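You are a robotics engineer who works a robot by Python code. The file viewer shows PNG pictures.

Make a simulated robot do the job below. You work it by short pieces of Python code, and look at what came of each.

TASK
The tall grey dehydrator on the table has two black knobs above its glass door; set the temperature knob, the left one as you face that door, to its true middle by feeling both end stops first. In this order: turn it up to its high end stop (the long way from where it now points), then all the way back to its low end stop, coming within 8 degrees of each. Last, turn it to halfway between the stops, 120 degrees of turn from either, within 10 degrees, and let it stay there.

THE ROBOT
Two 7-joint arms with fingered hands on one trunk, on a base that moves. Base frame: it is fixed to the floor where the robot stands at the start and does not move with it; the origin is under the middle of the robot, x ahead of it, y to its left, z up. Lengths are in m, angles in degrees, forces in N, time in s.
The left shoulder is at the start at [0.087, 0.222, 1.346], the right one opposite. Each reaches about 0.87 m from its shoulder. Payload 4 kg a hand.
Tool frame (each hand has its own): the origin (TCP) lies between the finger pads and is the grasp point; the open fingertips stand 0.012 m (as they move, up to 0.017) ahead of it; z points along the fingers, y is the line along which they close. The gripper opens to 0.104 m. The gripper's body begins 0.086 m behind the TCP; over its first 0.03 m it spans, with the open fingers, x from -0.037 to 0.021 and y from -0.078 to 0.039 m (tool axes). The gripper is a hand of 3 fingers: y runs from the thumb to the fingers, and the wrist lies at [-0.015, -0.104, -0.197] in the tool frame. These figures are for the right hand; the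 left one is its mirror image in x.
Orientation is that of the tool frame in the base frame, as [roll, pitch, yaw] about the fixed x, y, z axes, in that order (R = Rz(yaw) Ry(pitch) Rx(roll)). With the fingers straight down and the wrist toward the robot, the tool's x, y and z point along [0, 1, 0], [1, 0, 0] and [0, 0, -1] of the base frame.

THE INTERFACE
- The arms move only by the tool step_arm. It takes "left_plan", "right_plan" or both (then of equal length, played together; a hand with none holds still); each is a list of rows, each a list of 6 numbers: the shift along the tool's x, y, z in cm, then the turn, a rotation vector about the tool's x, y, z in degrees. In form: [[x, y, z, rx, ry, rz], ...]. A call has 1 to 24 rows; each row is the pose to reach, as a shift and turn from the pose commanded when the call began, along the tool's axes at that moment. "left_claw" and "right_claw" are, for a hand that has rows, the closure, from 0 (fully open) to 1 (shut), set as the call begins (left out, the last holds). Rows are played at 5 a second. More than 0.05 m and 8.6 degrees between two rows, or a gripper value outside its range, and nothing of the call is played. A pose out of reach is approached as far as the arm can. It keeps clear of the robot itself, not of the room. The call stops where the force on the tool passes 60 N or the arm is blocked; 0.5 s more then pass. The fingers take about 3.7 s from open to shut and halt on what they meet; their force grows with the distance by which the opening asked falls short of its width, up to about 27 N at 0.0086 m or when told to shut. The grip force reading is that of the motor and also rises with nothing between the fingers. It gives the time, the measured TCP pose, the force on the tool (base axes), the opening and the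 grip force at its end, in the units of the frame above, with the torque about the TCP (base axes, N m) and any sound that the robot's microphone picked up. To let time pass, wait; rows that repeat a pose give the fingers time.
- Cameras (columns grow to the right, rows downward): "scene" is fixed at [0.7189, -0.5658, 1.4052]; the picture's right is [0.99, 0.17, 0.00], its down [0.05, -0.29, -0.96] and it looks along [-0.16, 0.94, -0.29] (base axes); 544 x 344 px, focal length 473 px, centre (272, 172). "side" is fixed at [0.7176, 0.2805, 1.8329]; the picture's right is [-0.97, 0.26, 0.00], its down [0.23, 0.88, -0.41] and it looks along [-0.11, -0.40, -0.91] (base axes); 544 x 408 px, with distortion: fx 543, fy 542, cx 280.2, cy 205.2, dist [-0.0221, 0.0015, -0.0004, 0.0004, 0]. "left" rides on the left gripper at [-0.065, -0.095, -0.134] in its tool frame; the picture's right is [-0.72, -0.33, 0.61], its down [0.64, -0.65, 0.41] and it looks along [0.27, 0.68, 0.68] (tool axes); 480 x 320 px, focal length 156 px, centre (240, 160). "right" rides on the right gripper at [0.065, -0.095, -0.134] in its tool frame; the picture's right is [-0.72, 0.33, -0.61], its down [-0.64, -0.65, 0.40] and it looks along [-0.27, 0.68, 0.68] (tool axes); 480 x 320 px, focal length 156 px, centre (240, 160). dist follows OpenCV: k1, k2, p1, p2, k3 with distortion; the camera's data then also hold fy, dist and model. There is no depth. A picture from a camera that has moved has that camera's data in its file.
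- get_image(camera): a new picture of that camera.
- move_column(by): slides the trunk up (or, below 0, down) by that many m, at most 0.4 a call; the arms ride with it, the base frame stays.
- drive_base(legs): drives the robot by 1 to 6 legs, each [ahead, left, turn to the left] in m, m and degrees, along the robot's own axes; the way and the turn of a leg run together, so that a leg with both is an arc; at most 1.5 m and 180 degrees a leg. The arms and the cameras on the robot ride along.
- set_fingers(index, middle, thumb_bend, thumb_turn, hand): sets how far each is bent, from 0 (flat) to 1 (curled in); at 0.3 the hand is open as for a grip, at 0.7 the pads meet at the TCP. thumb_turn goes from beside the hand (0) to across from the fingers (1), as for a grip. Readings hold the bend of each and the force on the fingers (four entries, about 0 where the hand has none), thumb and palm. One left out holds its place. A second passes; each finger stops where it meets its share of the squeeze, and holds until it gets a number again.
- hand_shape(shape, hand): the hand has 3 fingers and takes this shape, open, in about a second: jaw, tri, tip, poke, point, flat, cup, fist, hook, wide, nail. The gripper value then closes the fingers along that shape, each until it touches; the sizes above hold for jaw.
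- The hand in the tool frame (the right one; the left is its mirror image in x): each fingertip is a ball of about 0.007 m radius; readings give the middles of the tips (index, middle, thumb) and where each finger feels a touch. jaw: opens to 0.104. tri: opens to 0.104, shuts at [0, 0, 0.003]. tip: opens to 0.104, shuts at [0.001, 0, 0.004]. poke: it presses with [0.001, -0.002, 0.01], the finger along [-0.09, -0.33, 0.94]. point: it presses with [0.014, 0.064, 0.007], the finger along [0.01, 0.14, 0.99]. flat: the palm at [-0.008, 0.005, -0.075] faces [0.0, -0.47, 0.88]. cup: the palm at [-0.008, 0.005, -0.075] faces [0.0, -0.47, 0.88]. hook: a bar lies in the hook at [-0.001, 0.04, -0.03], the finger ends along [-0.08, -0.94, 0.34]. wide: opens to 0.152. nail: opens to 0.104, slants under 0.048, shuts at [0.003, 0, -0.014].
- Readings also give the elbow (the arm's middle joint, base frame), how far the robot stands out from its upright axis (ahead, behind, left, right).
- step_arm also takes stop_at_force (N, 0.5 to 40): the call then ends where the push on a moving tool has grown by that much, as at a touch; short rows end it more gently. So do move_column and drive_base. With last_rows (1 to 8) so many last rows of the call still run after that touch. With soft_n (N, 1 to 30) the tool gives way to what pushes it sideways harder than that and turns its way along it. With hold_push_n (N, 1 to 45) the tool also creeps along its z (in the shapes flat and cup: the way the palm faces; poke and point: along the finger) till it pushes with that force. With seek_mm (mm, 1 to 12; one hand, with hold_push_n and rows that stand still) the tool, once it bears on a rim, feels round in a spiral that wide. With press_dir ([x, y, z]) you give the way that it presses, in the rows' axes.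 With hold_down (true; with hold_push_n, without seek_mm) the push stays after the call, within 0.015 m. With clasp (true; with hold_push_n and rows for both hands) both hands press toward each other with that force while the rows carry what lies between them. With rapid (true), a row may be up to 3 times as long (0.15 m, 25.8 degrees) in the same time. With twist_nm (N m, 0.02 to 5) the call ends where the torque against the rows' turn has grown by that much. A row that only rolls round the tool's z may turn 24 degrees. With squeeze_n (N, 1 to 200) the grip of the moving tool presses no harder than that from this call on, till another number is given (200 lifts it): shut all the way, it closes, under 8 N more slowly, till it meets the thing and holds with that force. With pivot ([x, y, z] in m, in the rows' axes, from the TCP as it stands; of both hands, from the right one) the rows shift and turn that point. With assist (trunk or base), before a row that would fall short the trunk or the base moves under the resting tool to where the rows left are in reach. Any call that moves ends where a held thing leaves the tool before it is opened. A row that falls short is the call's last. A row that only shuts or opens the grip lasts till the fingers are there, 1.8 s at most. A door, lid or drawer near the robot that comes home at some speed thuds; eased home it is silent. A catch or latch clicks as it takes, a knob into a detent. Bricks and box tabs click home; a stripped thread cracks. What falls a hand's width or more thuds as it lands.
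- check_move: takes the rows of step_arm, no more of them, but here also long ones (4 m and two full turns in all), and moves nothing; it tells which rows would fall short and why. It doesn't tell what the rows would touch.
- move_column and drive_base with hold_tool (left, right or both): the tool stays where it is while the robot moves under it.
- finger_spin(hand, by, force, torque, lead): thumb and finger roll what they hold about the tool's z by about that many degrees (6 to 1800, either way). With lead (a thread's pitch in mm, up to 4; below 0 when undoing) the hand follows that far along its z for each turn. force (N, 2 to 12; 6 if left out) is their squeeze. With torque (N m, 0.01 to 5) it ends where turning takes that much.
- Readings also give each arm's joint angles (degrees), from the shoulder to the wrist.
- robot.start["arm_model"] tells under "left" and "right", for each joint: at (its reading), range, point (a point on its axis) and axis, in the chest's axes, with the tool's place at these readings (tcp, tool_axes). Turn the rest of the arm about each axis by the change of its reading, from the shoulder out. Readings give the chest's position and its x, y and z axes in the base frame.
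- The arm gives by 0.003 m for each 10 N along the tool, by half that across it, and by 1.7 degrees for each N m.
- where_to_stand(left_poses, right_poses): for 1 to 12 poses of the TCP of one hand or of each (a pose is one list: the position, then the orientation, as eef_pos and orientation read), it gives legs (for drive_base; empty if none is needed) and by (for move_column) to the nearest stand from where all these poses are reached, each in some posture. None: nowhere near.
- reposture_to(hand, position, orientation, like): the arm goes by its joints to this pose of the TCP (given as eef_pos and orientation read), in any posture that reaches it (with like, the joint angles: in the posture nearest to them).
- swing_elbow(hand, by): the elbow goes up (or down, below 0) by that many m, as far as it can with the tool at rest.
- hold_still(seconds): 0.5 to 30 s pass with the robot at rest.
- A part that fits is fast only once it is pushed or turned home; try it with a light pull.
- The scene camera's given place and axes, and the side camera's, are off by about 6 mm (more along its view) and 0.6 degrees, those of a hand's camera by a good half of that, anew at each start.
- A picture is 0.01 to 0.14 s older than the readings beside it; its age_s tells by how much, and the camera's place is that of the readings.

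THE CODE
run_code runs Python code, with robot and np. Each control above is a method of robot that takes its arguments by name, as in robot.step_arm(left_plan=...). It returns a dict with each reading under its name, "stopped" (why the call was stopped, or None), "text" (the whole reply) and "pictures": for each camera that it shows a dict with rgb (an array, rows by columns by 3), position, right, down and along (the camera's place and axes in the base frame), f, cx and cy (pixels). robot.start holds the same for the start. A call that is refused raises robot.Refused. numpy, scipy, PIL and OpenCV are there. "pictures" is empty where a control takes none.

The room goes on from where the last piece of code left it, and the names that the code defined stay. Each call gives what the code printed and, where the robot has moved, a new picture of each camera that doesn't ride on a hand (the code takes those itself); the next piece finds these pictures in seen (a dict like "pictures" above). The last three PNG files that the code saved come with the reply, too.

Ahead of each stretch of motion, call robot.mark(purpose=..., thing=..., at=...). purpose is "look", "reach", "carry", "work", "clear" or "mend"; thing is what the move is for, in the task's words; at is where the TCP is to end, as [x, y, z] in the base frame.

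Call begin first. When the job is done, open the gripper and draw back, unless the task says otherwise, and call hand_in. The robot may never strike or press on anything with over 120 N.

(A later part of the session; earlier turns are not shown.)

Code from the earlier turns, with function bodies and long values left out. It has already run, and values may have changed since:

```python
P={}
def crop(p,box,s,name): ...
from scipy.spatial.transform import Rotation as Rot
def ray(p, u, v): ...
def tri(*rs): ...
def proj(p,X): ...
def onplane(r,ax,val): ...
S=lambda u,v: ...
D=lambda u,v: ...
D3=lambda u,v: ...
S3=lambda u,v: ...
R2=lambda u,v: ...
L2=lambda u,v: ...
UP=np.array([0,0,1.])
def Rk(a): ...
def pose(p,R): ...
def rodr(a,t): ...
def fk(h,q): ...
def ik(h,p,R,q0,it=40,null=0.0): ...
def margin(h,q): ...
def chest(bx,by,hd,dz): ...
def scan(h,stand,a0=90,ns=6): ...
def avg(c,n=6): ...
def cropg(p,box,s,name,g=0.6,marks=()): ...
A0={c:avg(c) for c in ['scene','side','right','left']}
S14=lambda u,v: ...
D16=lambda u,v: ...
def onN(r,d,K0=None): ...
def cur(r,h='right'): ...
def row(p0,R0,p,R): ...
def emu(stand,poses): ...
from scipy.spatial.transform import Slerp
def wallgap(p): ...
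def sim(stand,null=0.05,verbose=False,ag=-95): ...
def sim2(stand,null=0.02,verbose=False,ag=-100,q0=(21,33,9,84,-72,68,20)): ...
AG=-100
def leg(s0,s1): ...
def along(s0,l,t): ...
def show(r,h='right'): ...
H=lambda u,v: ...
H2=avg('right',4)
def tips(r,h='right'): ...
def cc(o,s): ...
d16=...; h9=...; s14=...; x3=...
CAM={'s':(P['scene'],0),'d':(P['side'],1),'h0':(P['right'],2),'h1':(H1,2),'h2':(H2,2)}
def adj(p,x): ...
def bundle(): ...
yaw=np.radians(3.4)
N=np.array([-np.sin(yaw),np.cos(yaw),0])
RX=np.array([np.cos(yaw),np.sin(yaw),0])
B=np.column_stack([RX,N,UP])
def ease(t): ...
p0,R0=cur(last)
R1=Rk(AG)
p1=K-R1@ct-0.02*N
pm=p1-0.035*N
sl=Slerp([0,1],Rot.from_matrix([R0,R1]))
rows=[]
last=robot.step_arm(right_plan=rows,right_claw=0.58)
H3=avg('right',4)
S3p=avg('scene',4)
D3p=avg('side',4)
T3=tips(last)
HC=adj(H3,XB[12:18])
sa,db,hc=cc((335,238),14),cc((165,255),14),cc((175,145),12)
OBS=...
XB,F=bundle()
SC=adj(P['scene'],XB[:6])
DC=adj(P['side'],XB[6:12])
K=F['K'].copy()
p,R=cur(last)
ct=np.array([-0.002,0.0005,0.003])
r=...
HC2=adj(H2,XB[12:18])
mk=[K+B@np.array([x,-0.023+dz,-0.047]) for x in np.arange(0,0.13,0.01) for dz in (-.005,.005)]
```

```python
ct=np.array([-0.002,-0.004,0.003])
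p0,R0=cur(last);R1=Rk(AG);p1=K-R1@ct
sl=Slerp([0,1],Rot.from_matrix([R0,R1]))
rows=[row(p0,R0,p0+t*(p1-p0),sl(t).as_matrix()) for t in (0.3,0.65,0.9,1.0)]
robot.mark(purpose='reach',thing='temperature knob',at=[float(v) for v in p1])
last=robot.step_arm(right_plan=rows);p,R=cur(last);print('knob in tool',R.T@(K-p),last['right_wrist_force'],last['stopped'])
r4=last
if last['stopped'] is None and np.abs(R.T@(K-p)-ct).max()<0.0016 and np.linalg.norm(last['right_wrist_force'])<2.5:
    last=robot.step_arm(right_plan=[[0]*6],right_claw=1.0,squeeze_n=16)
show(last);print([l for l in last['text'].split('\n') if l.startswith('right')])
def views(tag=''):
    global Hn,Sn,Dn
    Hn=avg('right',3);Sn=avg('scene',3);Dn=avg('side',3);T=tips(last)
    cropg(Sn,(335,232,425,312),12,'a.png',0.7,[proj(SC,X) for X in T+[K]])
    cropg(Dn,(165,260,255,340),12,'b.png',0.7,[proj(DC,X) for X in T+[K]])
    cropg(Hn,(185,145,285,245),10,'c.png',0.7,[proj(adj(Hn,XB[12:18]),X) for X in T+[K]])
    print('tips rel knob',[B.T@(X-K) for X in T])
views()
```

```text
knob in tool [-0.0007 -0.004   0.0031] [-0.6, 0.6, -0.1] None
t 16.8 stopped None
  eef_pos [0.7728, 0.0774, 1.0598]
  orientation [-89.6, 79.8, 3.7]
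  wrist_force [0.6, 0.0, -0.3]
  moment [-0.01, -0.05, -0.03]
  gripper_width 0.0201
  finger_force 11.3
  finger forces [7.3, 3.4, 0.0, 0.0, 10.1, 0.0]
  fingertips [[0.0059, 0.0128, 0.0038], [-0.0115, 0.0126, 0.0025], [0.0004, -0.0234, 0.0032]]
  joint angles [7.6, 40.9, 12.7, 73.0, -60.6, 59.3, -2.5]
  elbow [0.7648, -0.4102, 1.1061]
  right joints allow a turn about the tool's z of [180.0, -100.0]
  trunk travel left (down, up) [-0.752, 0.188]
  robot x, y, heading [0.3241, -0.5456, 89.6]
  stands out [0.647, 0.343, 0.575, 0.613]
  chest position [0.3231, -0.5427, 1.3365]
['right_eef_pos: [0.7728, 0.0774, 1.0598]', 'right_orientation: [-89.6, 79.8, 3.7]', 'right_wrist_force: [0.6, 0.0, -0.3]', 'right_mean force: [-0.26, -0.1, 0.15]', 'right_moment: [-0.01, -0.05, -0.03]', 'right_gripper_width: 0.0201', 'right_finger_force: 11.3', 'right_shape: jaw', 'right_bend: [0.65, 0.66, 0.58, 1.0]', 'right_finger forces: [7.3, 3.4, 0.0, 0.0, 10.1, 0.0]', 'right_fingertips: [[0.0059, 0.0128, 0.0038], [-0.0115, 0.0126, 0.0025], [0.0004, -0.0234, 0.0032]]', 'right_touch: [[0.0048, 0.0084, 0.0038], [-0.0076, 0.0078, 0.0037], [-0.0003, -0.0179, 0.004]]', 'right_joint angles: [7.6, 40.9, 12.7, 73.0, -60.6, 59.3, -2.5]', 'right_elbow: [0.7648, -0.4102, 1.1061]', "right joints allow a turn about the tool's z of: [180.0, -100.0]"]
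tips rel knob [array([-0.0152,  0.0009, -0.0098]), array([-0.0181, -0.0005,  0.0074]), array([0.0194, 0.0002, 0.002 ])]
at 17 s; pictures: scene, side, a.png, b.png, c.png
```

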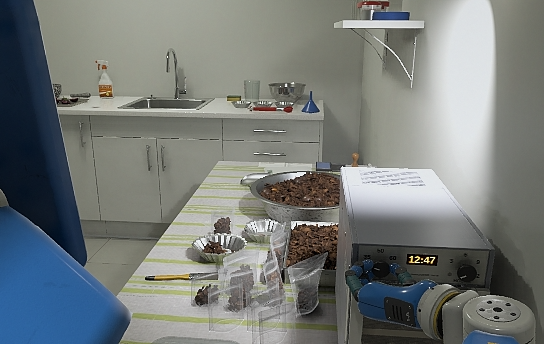

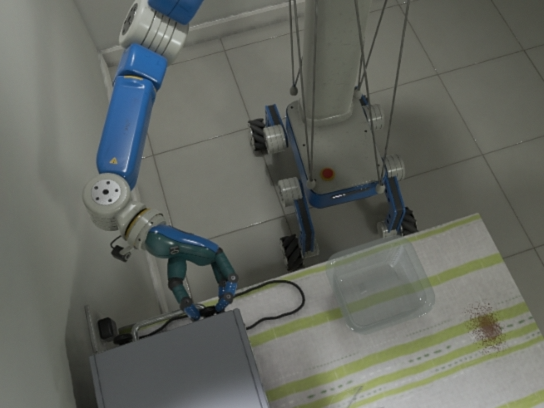

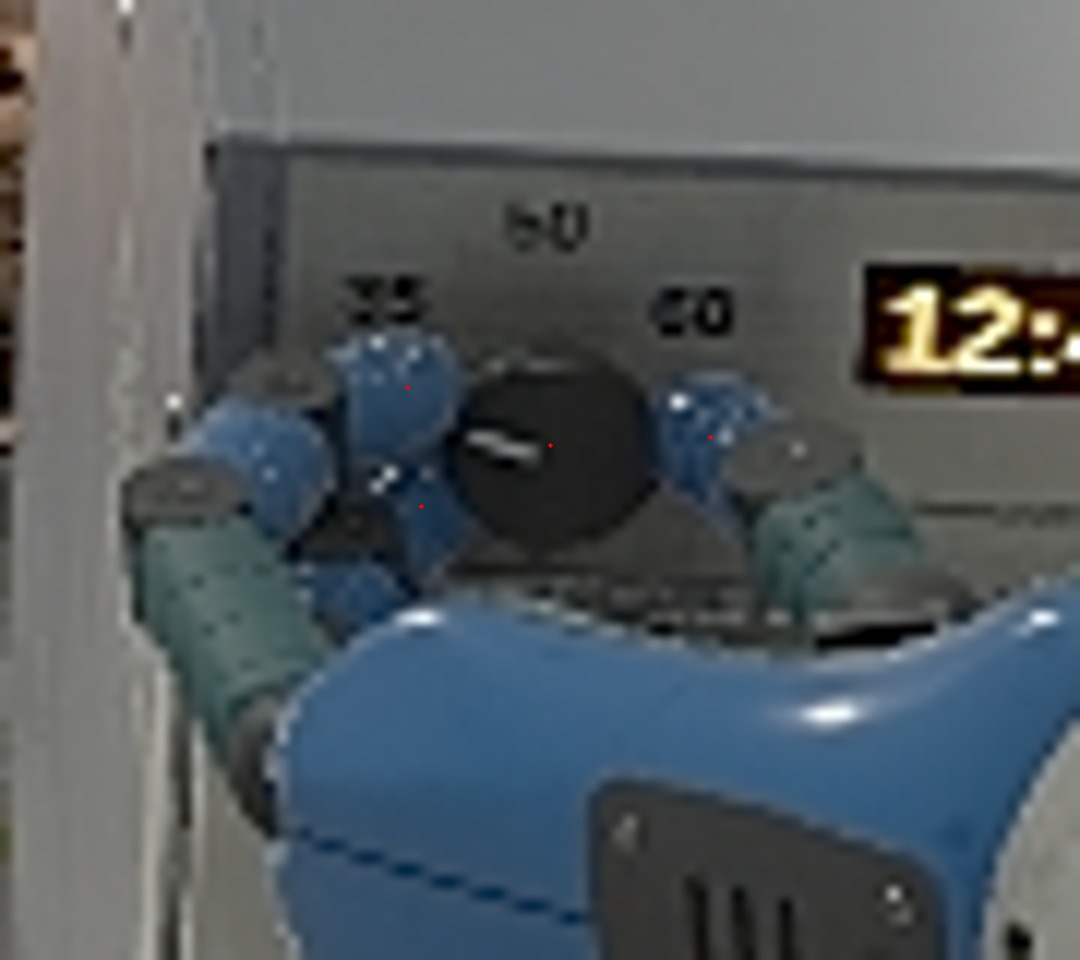

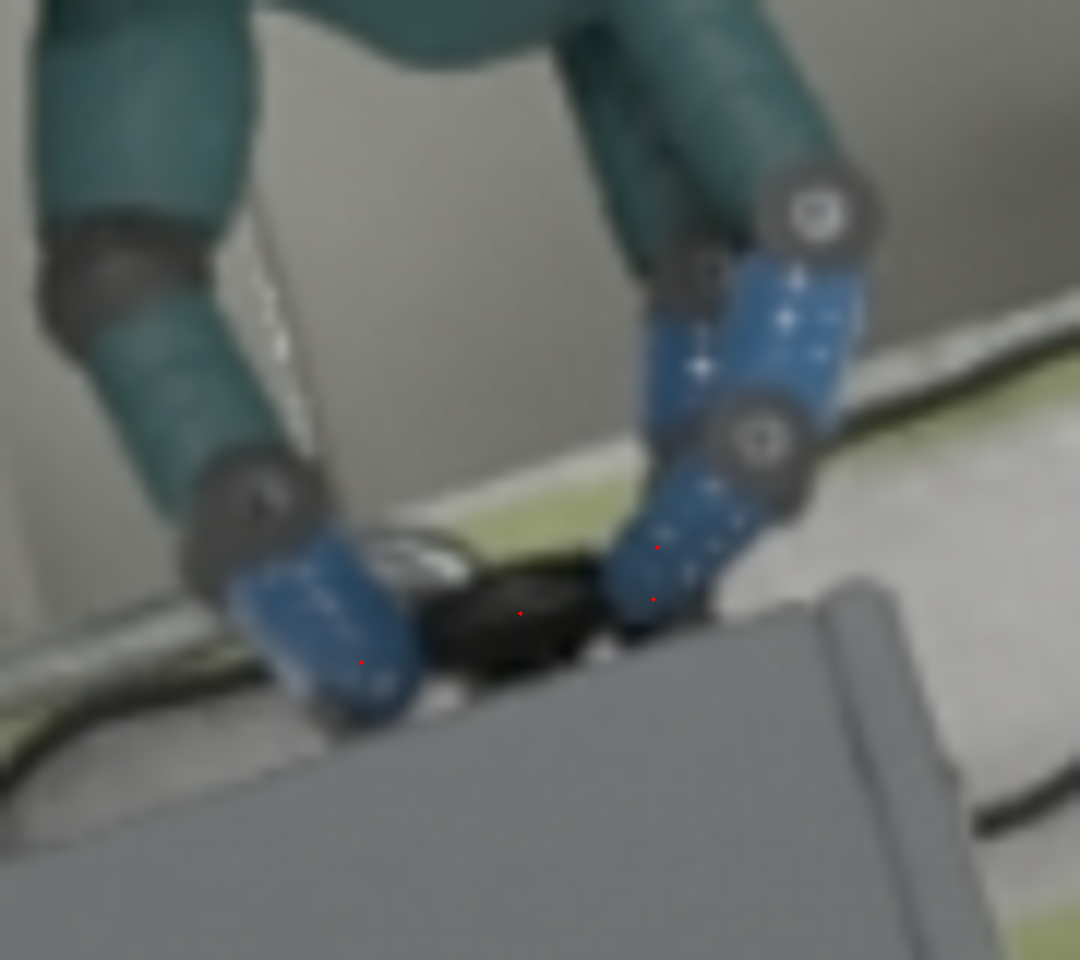

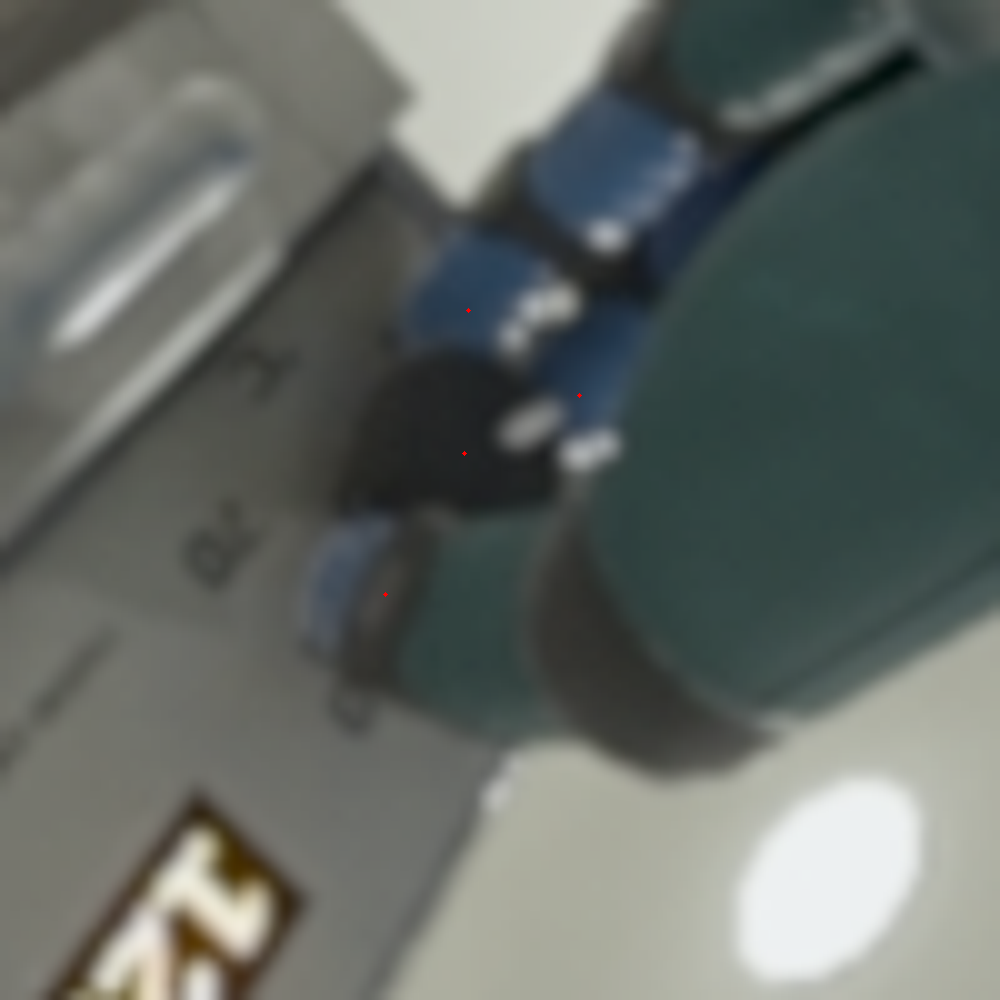

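```python
def circ(t):
    t=np.array(t);A=2*(t[1:,:2]-t[0,:2]);b=(t[1:,:2]**2).sum(1)-(t[0,:2]**2).sum();c=np.linalg.solve(A,b);return c,np.linalg.norm(t[0,:2]-c)
def ang(r):
    y=cur(r)[1][:,1];return float(np.degrees(np.arctan2(y@RX,y@UP)))
def brief(r):
    p,R=cur(r)
    print('t',r['time_s'],'stopped',r['stopped'],'hand angle',round(ang(r),1),'knob in tool',R.T@(K-p),'axis',R.T@N)
    print([l for l in r['text'].split('\n') if not l.startswith(('left','chest','trunk','robot x','right_eef','right_ori','right_shape'))])
    if len(r.get('right_touch') or [])==3 and all(t is not None and len(t)==3 for t in r['right_touch']): print('circle',circ(r['right_touch']))
brief(last);Hgrip=Hn;a_grip=ang(last)
piv=[-0.0008,-0.0041,0.0035]
angs=np.cumsum([3,6]+[8]*19+[6,5,4])
robot.mark(purpose='work',thing='temperature knob',at=[float(v) for v in K-Rk(96)@piv])
last=robot.step_arm(right_plan=[[0,0,0,0,0,float(a)] for a in angs],pivot=piv,twist_nm=0.2,stop_at_force=12)
brief(last);views()
```

```text
t 16.8 stopped None hand angle -100.2 knob in tool [-0.001  -0.0039  0.003 ] axis [0.0009 0.0018 1.    ]
['time_s: 16.8', 'right_wrist_force: [0.6, 0.0, -0.3]', 'right_mean force: [-0.26, -0.1, 0.15]', 'right_moment: [-0.01, -0.05, -0.03]', 'right_gripper_width: 0.0201', 'right_finger_force: 11.3', 'right_bend: [0.65, 0.66, 0.58, 1.0]', 'right_finger forces: [7.3, 3.4, 0.0, 0.0, 10.1, 0.0]', 'right_fingertips: [[0.0059, 0.0128, 0.0038], [-0.0115, 0.0126, 0.0025], [0.0004, -0.0234, 0.0032]]', 'right_touch: [[0.0048, 0.0084, 0.0038], [-0.0076, 0.0078, 0.0037], [-0.0003, -0.0179, 0.004]]', 'right_joint angles: [7.6, 40.9, 12.7, 73.0, -60.6, 59.3, -2.5]', 'right_elbow: [0.7648, -0.4102, 1.1061]', "right joints allow a turn about the tool's z of: [180.0, -100.0]", 'stands out: [0.647,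 0.343, 0.575, 0.613]']
circle (array([-0.0008, -0.0042]), np.float64(0.013752130228978476))
t 22.0 stopped None hand angle 75.9 knob in tool [-0.0024 -0.0035  0.0031] axis [-0.0081  0.0042  1.    ]
['time_s: 22.0', 'right_wrist_force: [2.6, 0.6, 2.2]', 'right_moment: [0.02, -0.02, -0.03]', 'right_gripper_width: 0.0177', 'right_finger_force: 12.5', 'right_bend: [0.65, 0.66, 0.58, 1.0]', 'right_finger forces: [8.5, 3.4, 0.0, 0.1, 9.2, 0.1]', 'right_fingertips: [[0.0068, 0.0126, 0.0047], [-0.0111, 0.0128, 0.0036], [0.0001, -0.0221, 0.0033]]', 'right_touch: [[0.0048, 0.0082, 0.0043], [-0.0074, 0.0082, 0.0055], [-0.0003, -0.0174, 0.0046]]', 'right_joint angles: [9.2, -5.7, 33.4, 90.7, 7.8, 3.9, 61.7]', 'right_elbow: [0.5343, -0.4046, 1.0268]', "right joints allow a turn about the tool's z of: [10.0, -280.0]", 'stands out: [0.646, 0.343, 0.576, 0.507]']
circle (array([-0.0013, -0.0039]), np.float64(0.013544193198958202))
tips rel knob [array([0.0134, 0.0016, 0.0129]), array([ 0.0179,  0.0007, -0.0044]), array([-0.0186,  0.0002, -0.0021])]
at 22 s; pictures: scene, side, a.png, b.png, c.png
```

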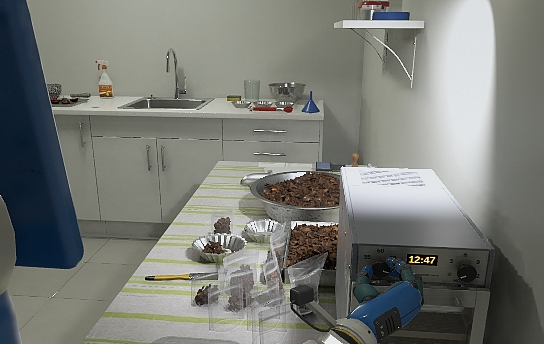

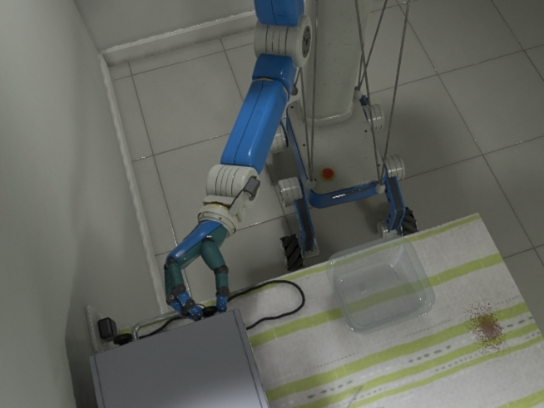

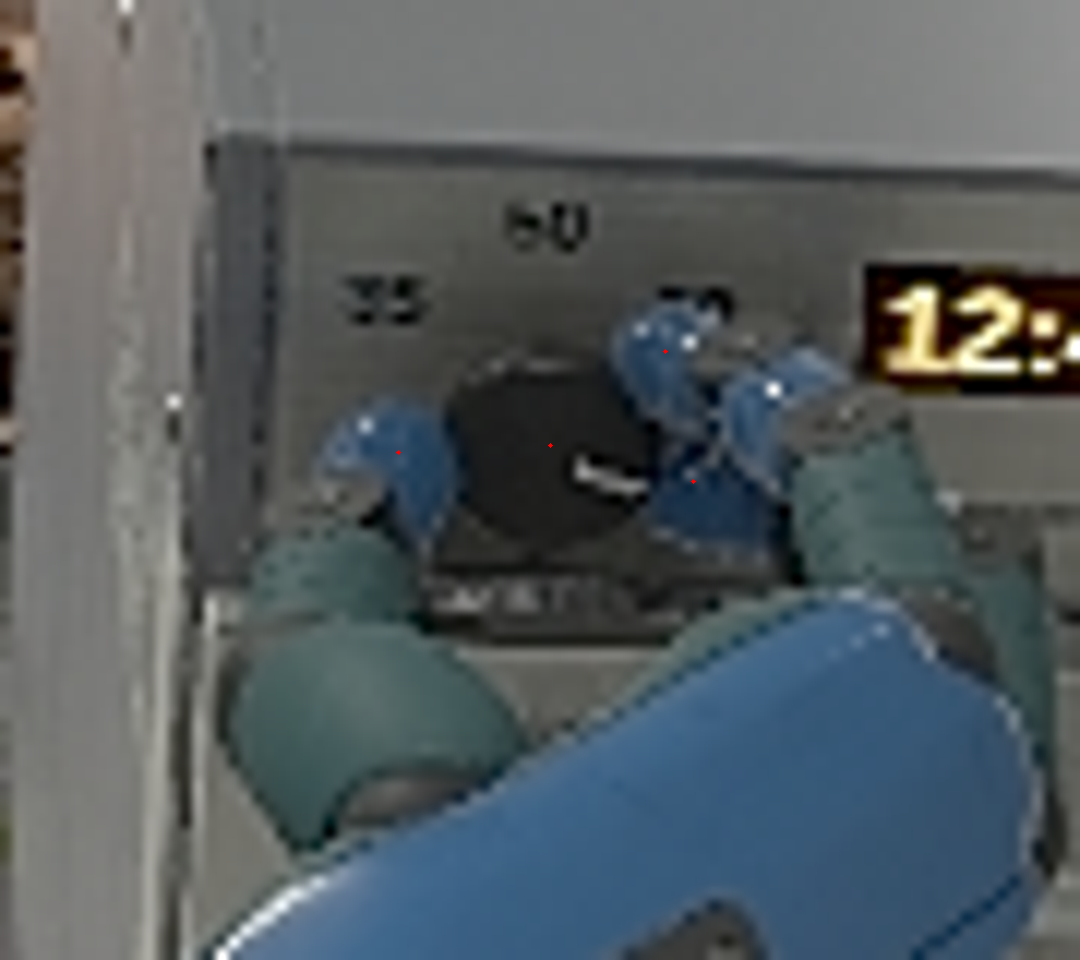

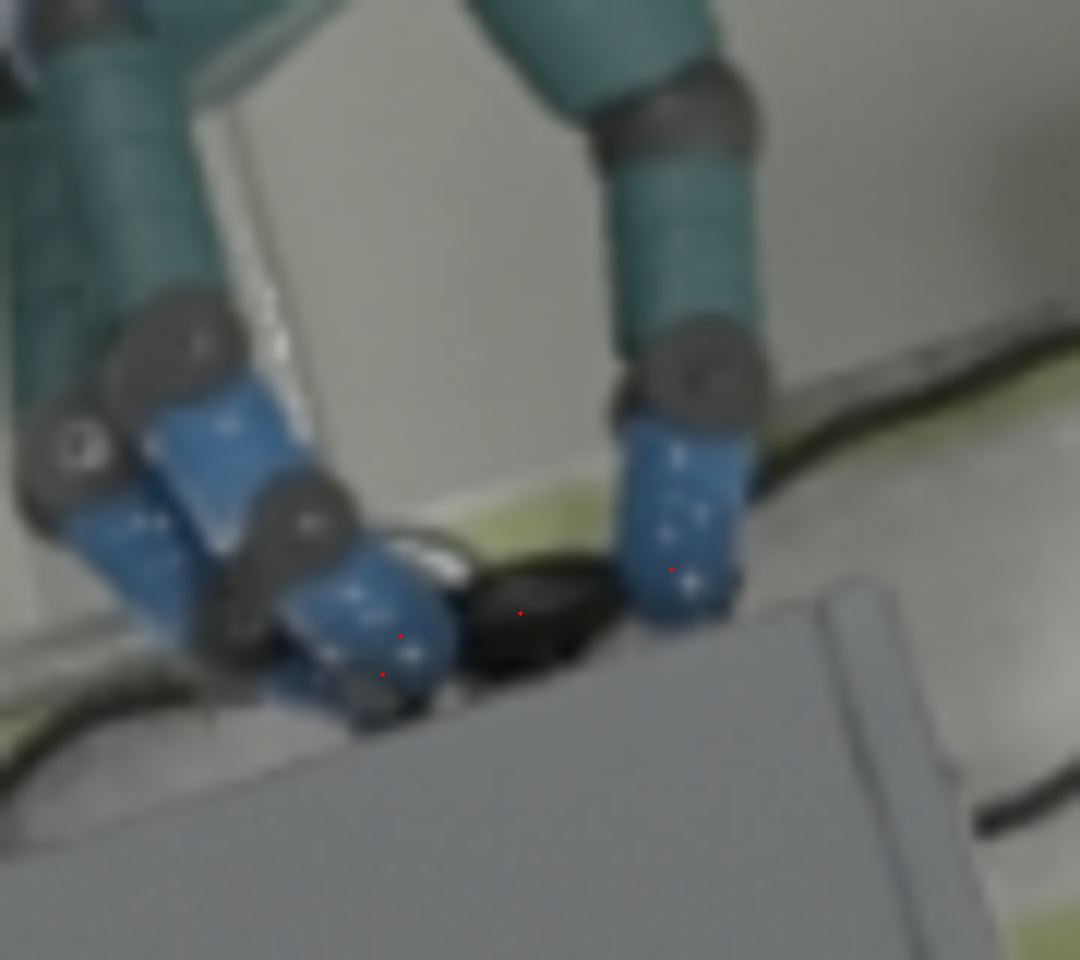

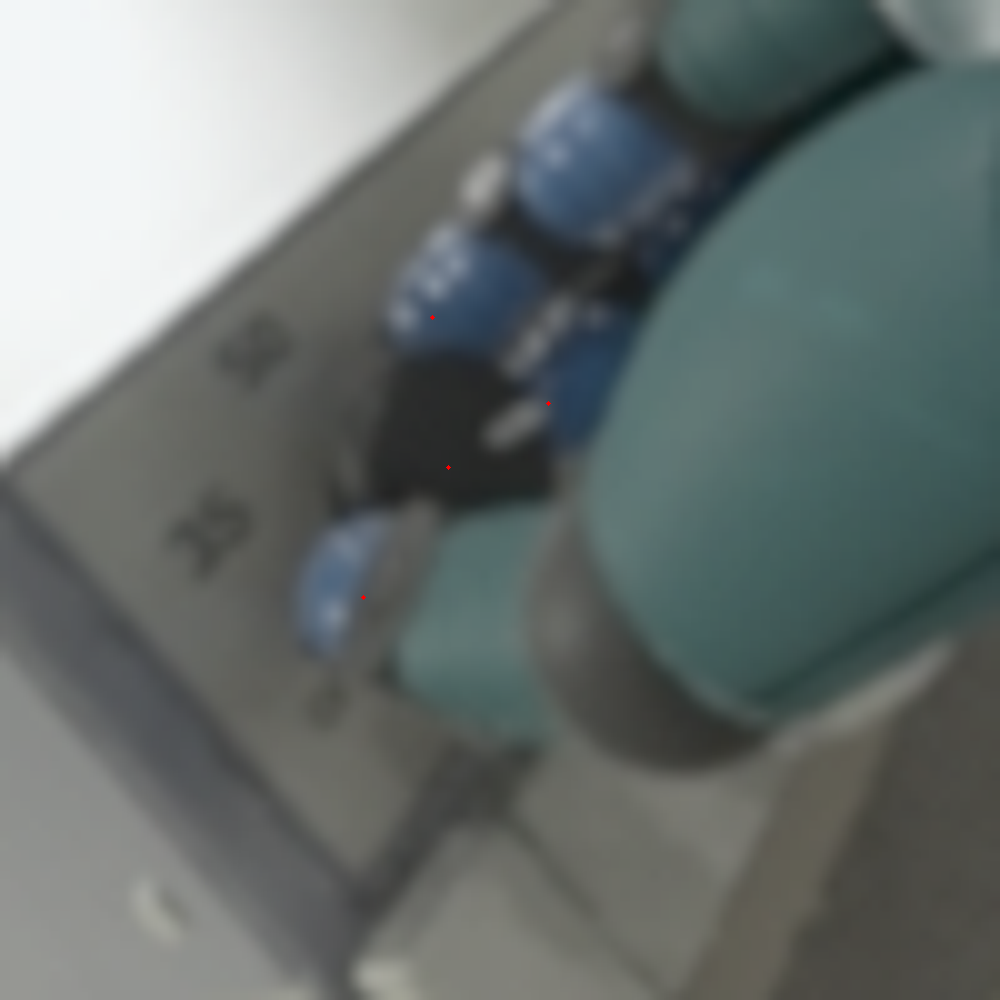

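```python
p,R=cur(last)
sh=100*(R.T@np.array([0.0005,0,0.0004])+np.array([0,0,0.0012]))
rows=[[float(v) for v in sh*min(1,(i+1)/3)]+[0,0,float(a)] for i,a in enumerate(np.cumsum([3,4,4,3]+[2]*11))]
ck=robot.check_move(right_plan=rows);print(ck['text'])
if 'every row' in ck['text']:
    last=robot.step_arm(right_plan=rows,pivot=piv,twist_nm=0.12)
    brief(last);views()
```

```text
every row is in reach
right fingertips at the last pose, as now bent (base frame): [[0.796, 0.084, 1.065], [0.79, 0.084, 1.048], [0.761, 0.081, 1.071]]
t 26.5 stopped stopped in row 12 (right hand): the torque grew by the amount asked; the commanded pose is now the measured one hand angle 102.5 knob in tool [-0.0026 -0.0044  0.0027] axis [-0.003   0.0003  1.    ]
['time_s: 26.5', 'right_wrist_force: [1.4, -1.7, 2.0]', 'right_moment: [0.05, -0.14, 0.01]', 'right_gripper_width: 0.0166', 'right_finger_force: 15.8', 'right_bend: [0.67, 0.65, 0.58, 1.0]', 'right_finger forces: [13.7, 4.7, 0.0, 0.1, 14.2, 0.1]', 'right_fingertips: [[0.0055, 0.0115, 0.0045], [-0.0111, 0.0128, 0.0036], [-0.0018, -0.0218, 0.0032]]', 'right_touch: [[0.0031, 0.0079, 0.0049], [-0.0085, 0.0068, 0.0046], [-0.0034, -0.0177, 0.0043]]', 'right_joint angles: [0.9, 22.3, 4.0, 98.7, 140.3, 36.7, -18.3]', 'right_elbow: [0.6747, -0.4456, 1.0417]', "right joints allow a turn about the tool's z of: [20.0, -260.0]", 'stands out: [0.645, 0.343, 0.576, 0.504]', 'stopped in row 12 (right hand): the torque grew by the amount asked; the commanded pose is now the measured one']
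circle (array([-0.0016, -0.0045]), np.float64(0.01328746801138584))
tips rel knob [array([0.0173, 0.0018, 0.0045]), array([ 0.015,  0.001, -0.012]), array([-0.0168,  0.0005,  0.0046])]
at 26 s; pictures: scene, side, a.png, b.png, c.png
```

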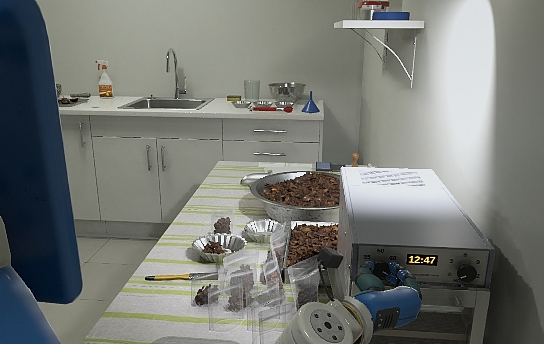

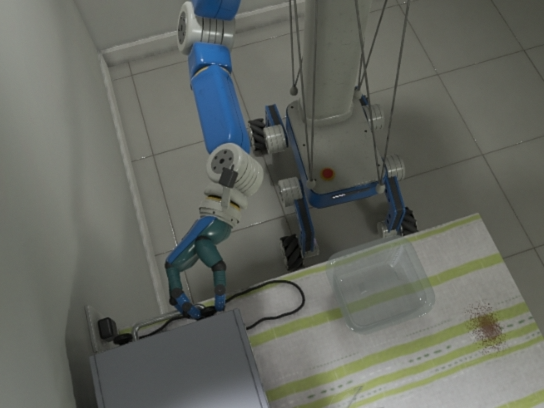

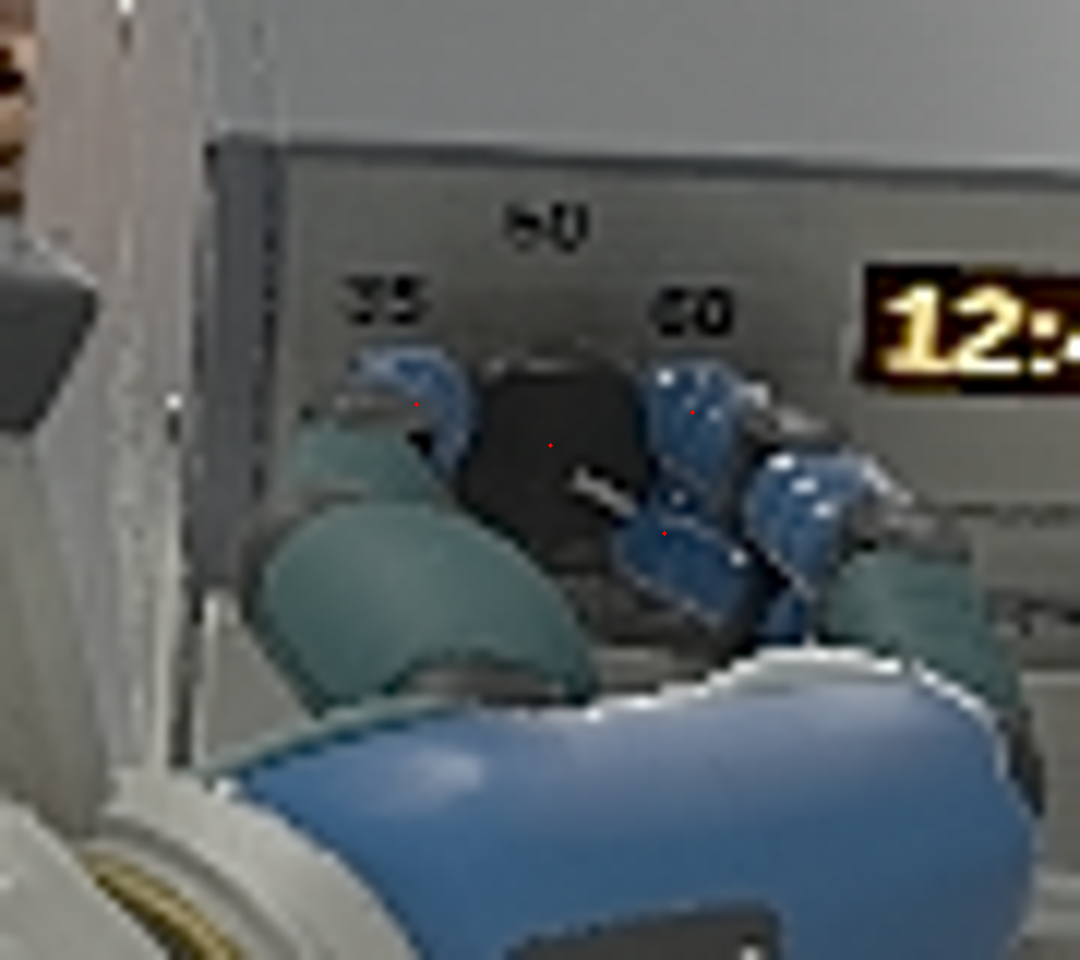

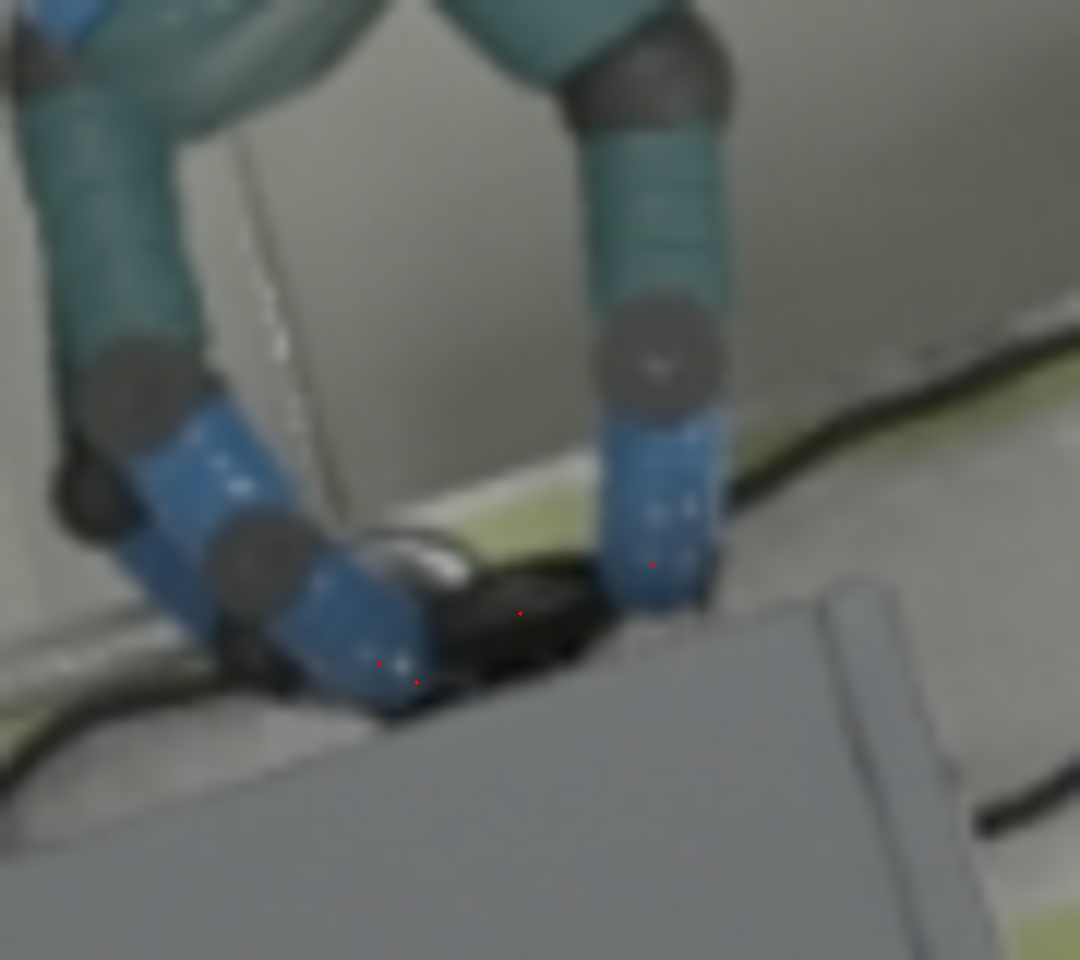

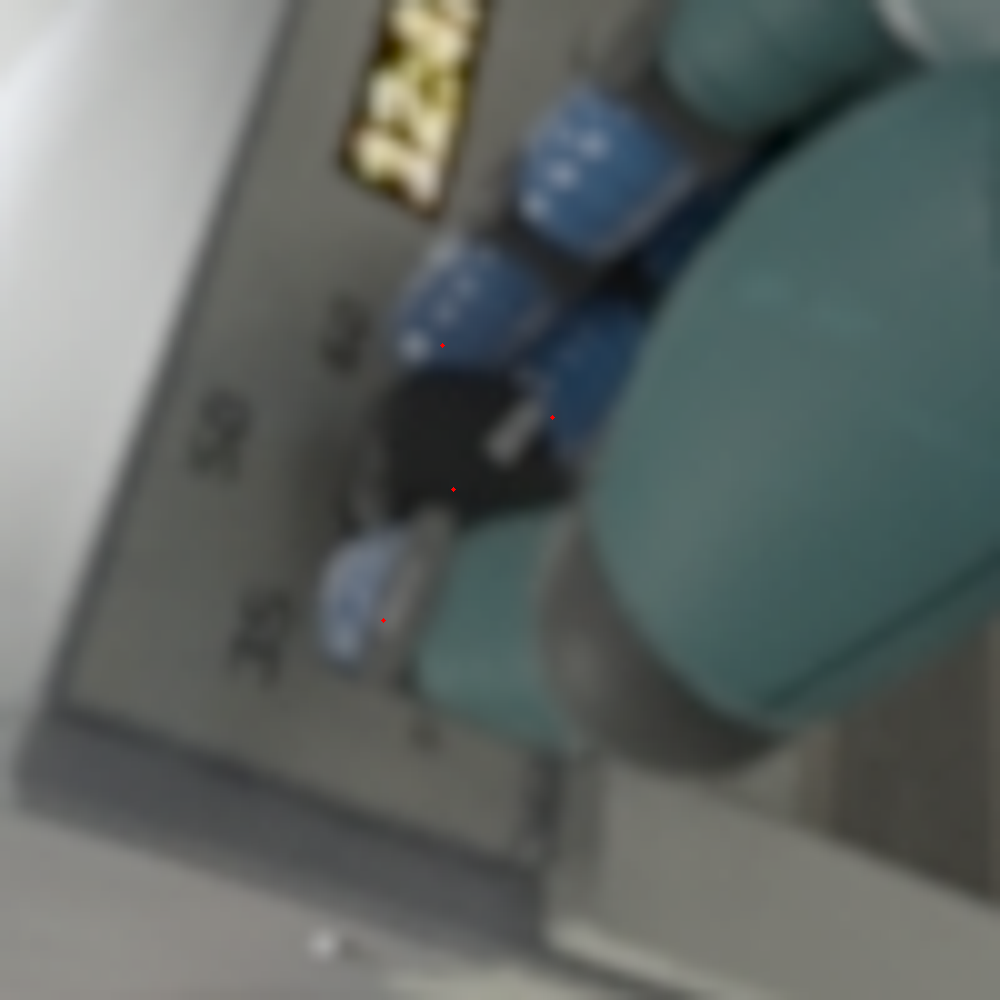

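```python
from scipy.ndimage import map_coordinates
def pointer(pic,cam,guess,span=35):
    g=pic['rgb'].min(2);A=np.arange(guess-span,guess+span,0.5);sc=[]
    for a in np.radians(A):
        uv=np.array([proj(cam,K-0.003*N+rr*(np.cos(a)*UP+np.sin(a)*RX)) for rr in np.linspace(0.004,0.010,10)])-0.5
        sc.append(map_coordinates(g,[uv[:,1],uv[:,0]],order=1).mean())
    sc=np.array(sc);w=np.clip(sc-(sc.max()+sc.min())/2,0,None);return round(float((A*w).sum()/w.sum()),1),round(float(sc.max()-sc.min()))
print('start',pointer(A0['scene'],SC,-76),'high',pointer(Sn,SC,120));Shigh=Sn;a_high=ang(last)
K1=K+np.array([0.0001,0,0.0004])
def roll_rows(r,steps,ct1):
    p0,R0=cur(r);c0_=R0.T@(K1-p0);cs=np.cumsum(steps);out=[]
    for a in cs:
        t=a/cs[-1];Rn=rodr(N,np.radians(a))@R0;pn=K1-Rn@(c0_+t*(np.array(ct1)-c0_))
        out.append([float(v) for v in np.r_[100*R0.T@(pn-p0),a*(R0.T@N)]])
    return out
rows=roll_rows(last,-np.array([3,6,9]+[10.5]*18+[8,6,4]),(-0.0013,-0.0042,0.0025))
ck=robot.check_move(right_plan=rows);print(ck['text'],rows[-1])
if 'every row' in ck['text']:
    robot.mark(purpose='work',thing='temperature knob',at=[float(v) for v in K-Rk(-146)@piv])
    last=robot.step_arm(right_plan=rows,twist_nm=0.32,stop_at_force=12)
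    brief(last);views();print(pointer(Sn,SC,ang(last)+24))
```

```text
start (-79.2, 89) high (126.0, 56)
every row is in reach
right fingertips at the last pose, as now bent (base frame): [[0.768, 0.082, 1.046], [0.758, 0.081, 1.06], [0.792, 0.082, 1.071]] [-0.6075662637471946, -0.6456879146210699, 0.014980104889087907, 0.6799430075262072, -0.07445861161912849, -224.99896029409044]
t 31.7 stopped None hand angle -122.2 knob in tool [-0.0035 -0.0029  0.0039] axis [-0.0009 -0.0038  1.    ]
['time_s: 31.7', 'right_wrist_force: [0.3, -4.5, -2.5]', 'right_moment: [0.01, 0.04, 0.07]', 'right_gripper_width: 0.0169', 'right_finger_force: 16.3', 'right_bend: [0.67, 0.66, 0.58, 1.0]', 'right_finger forces: [9.4, 6.2, 0.0, 0.0, 12.4, 0.1]', 'right_fingertips: [[0.0052, 0.011, 0.0046], [-0.011, 0.0116, 0.0042], [-0.0009, -0.021, 0.0022]]', 'right_touch: [[0.0033, 0.0076, 0.0058], [-0.0092, 0.0093, 0.0064], [-0.0023, -0.0173, 0.0043]]', 'right_joint angles: [12.7, 75.5, -32.8, 82.1, -12.5, 31.1, -37.7]', 'right_elbow: [0.8533, -0.4137, 1.2525]', "right joints allow a turn about the tool's z of: [240.0, -30.0]", 'stands out: [0.644, 0.343, 0.573, 0.607]']
circle (array([-0.0046, -0.0037]), np.float64(0.013791203843665471))
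tips rel knob [array([-0.0072,  0.0006, -0.0148]), array([-0.0163,  0.0002, -0.0014]), array([ 0.0167, -0.0017,  0.0074])]
(-105.3, 69)
at 32 s; pictures: scene, side, a.png, b.png, c.png
```

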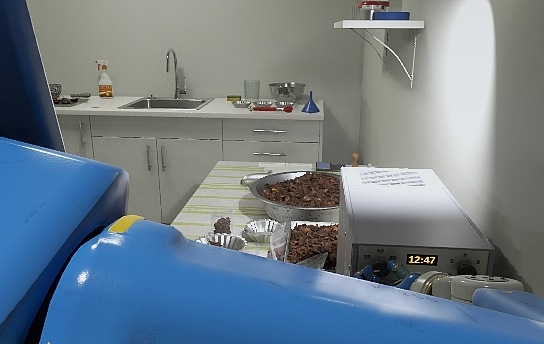

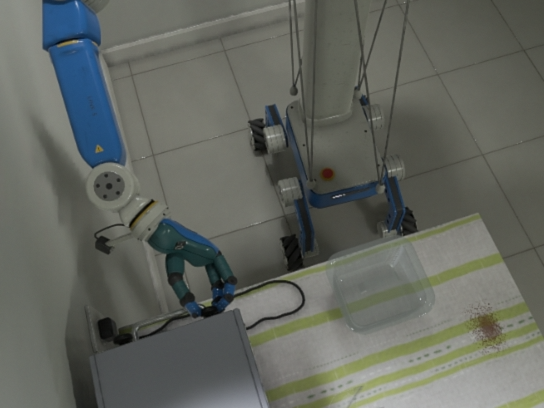

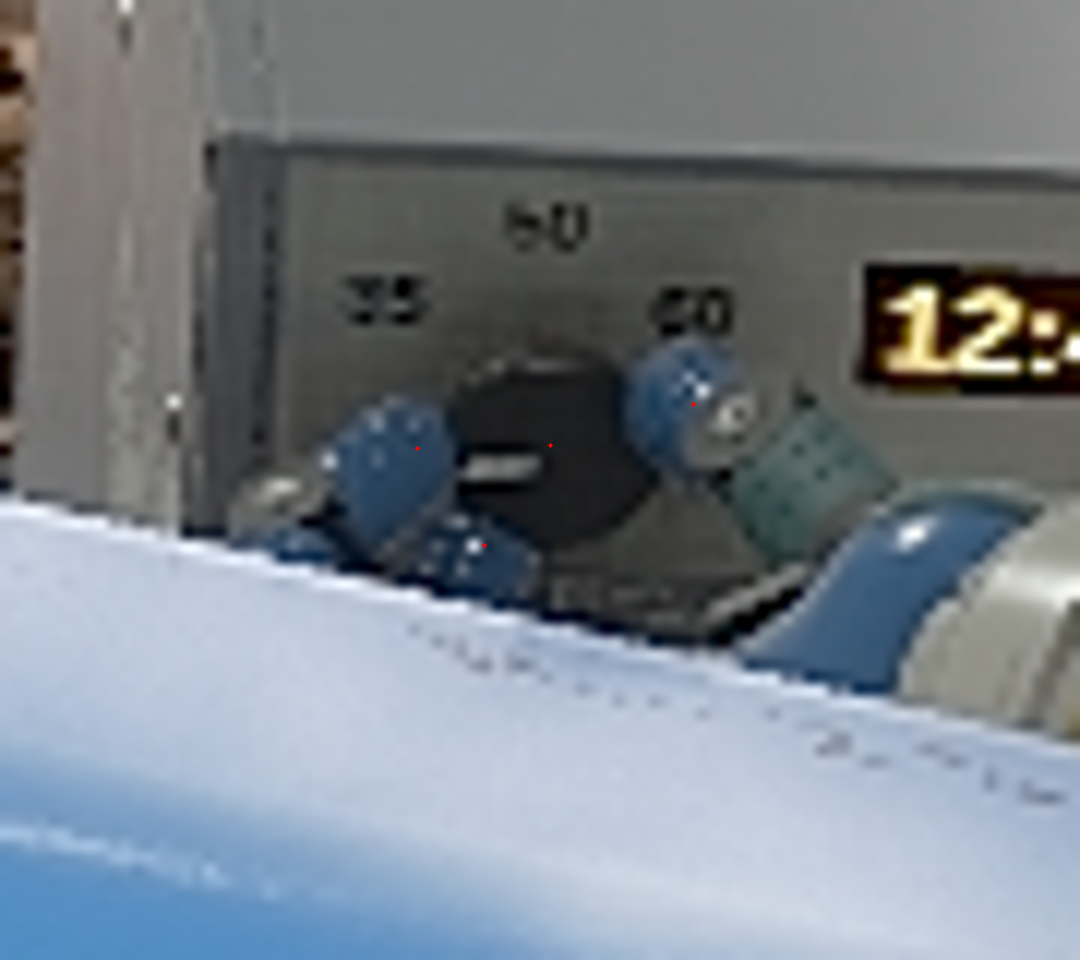

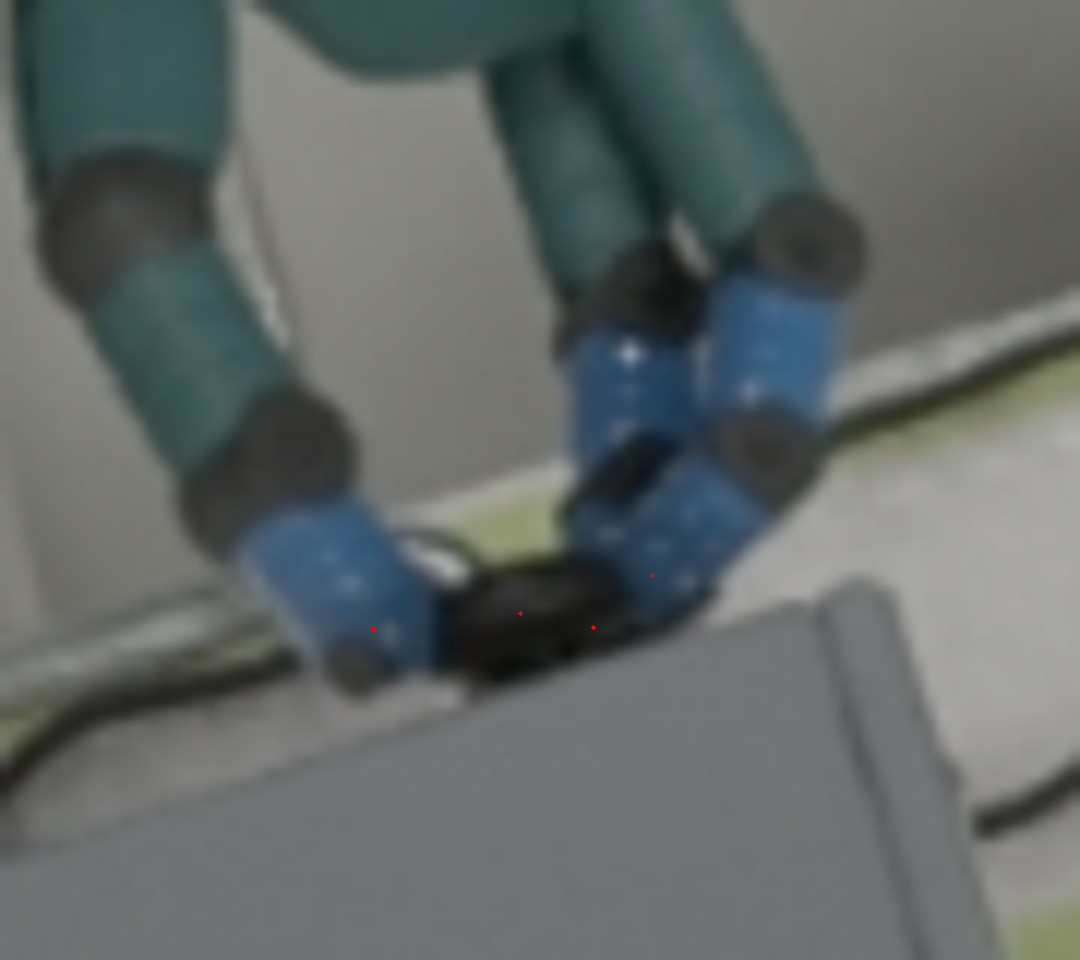

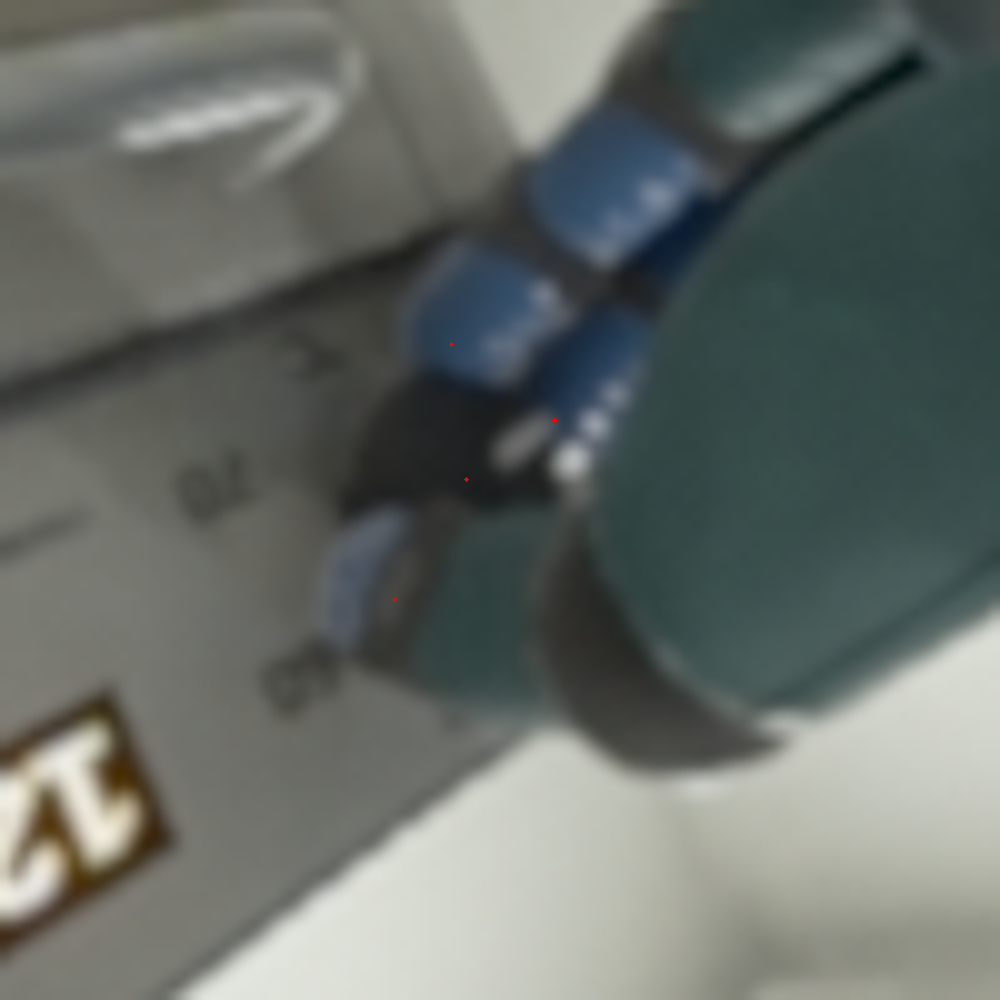

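```python
rows=roll_rows(last,-np.array([3,4,3]+[2]*11),(-0.0022,-0.0035,0.0033))
ck=robot.check_move(right_plan=rows);print(ck['text'],rows[-1])
if 'every row' in ck['text']:
    last=robot.step_arm(right_plan=rows,twist_nm=0.11)
    brief(last);views();print(pointer(Sn,SC,-120))
```

```text
every row is in reach
right fingertips at the last pose, as now bent (base frame): [[0.775, 0.083, 1.046], [0.761, 0.082, 1.052], [0.784, 0.081, 1.077]] [-0.006596564580828457, -0.14322927698059262, 0.06248615263623155, 0.029761410564499713, 0.12029091729581376, -31.999760067126395]
t 35.6 stopped stopped in row 14 (right hand): the torque grew by the amount asked; the commanded pose is now the measured one hand angle -153.2 knob in tool [-0.0021 -0.0041  0.005 ] axis [-0.0016  0.0008  1.    ]
['time_s: 35.6', 'right_wrist_force: [1.1, -3.4, 0.0]', 'right_moment: [0.01, 0.14, 0.05]', 'right_gripper_width: 0.0151', 'right_finger_force: 16.0', 'right_bend: [0.67, 0.67, 0.6, 1.0]', 'right_finger forces: [8.6, 5.5, 0.0, 0.1, 13.6, 0.0]', 'right_fingertips: [[0.0063, 0.011, 0.0042], [-0.0112, 0.0108, 0.004], [0.0025, -0.0211, 0.0032]]', 'right_touch: [[0.0044, 0.008, 0.0063], [-0.0076, 0.0076, 0.006], [0.0014, -0.0172, 0.0052]]', 'right_joint angles: [26.9, 86.7, -55.1, 94.6, -32.1, 7.2, -33.6]', 'right_elbow: [0.8627, -0.3982, 1.3194]', "right joints allow a turn about the tool's z of: [270.0, 0.0]", 'stands out: [0.643, 0.343, 0.574, 0.6]', 'stopped in row 14 (right hand): the torque grew by the amount asked; the commanded pose is now the measured one']
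circle (array([-0.0012, -0.0041]), np.float64(0.01334476540430046))
tips rel knob [array([ 0.0007, -0.0008, -0.0173]), array([-0.0148, -0.001 , -0.0092]), array([ 0.0118, -0.0018,  0.0131])]
(-129.7, 2)
at 36 s; pictures: scene, side, a.png, b.png, c.png
```

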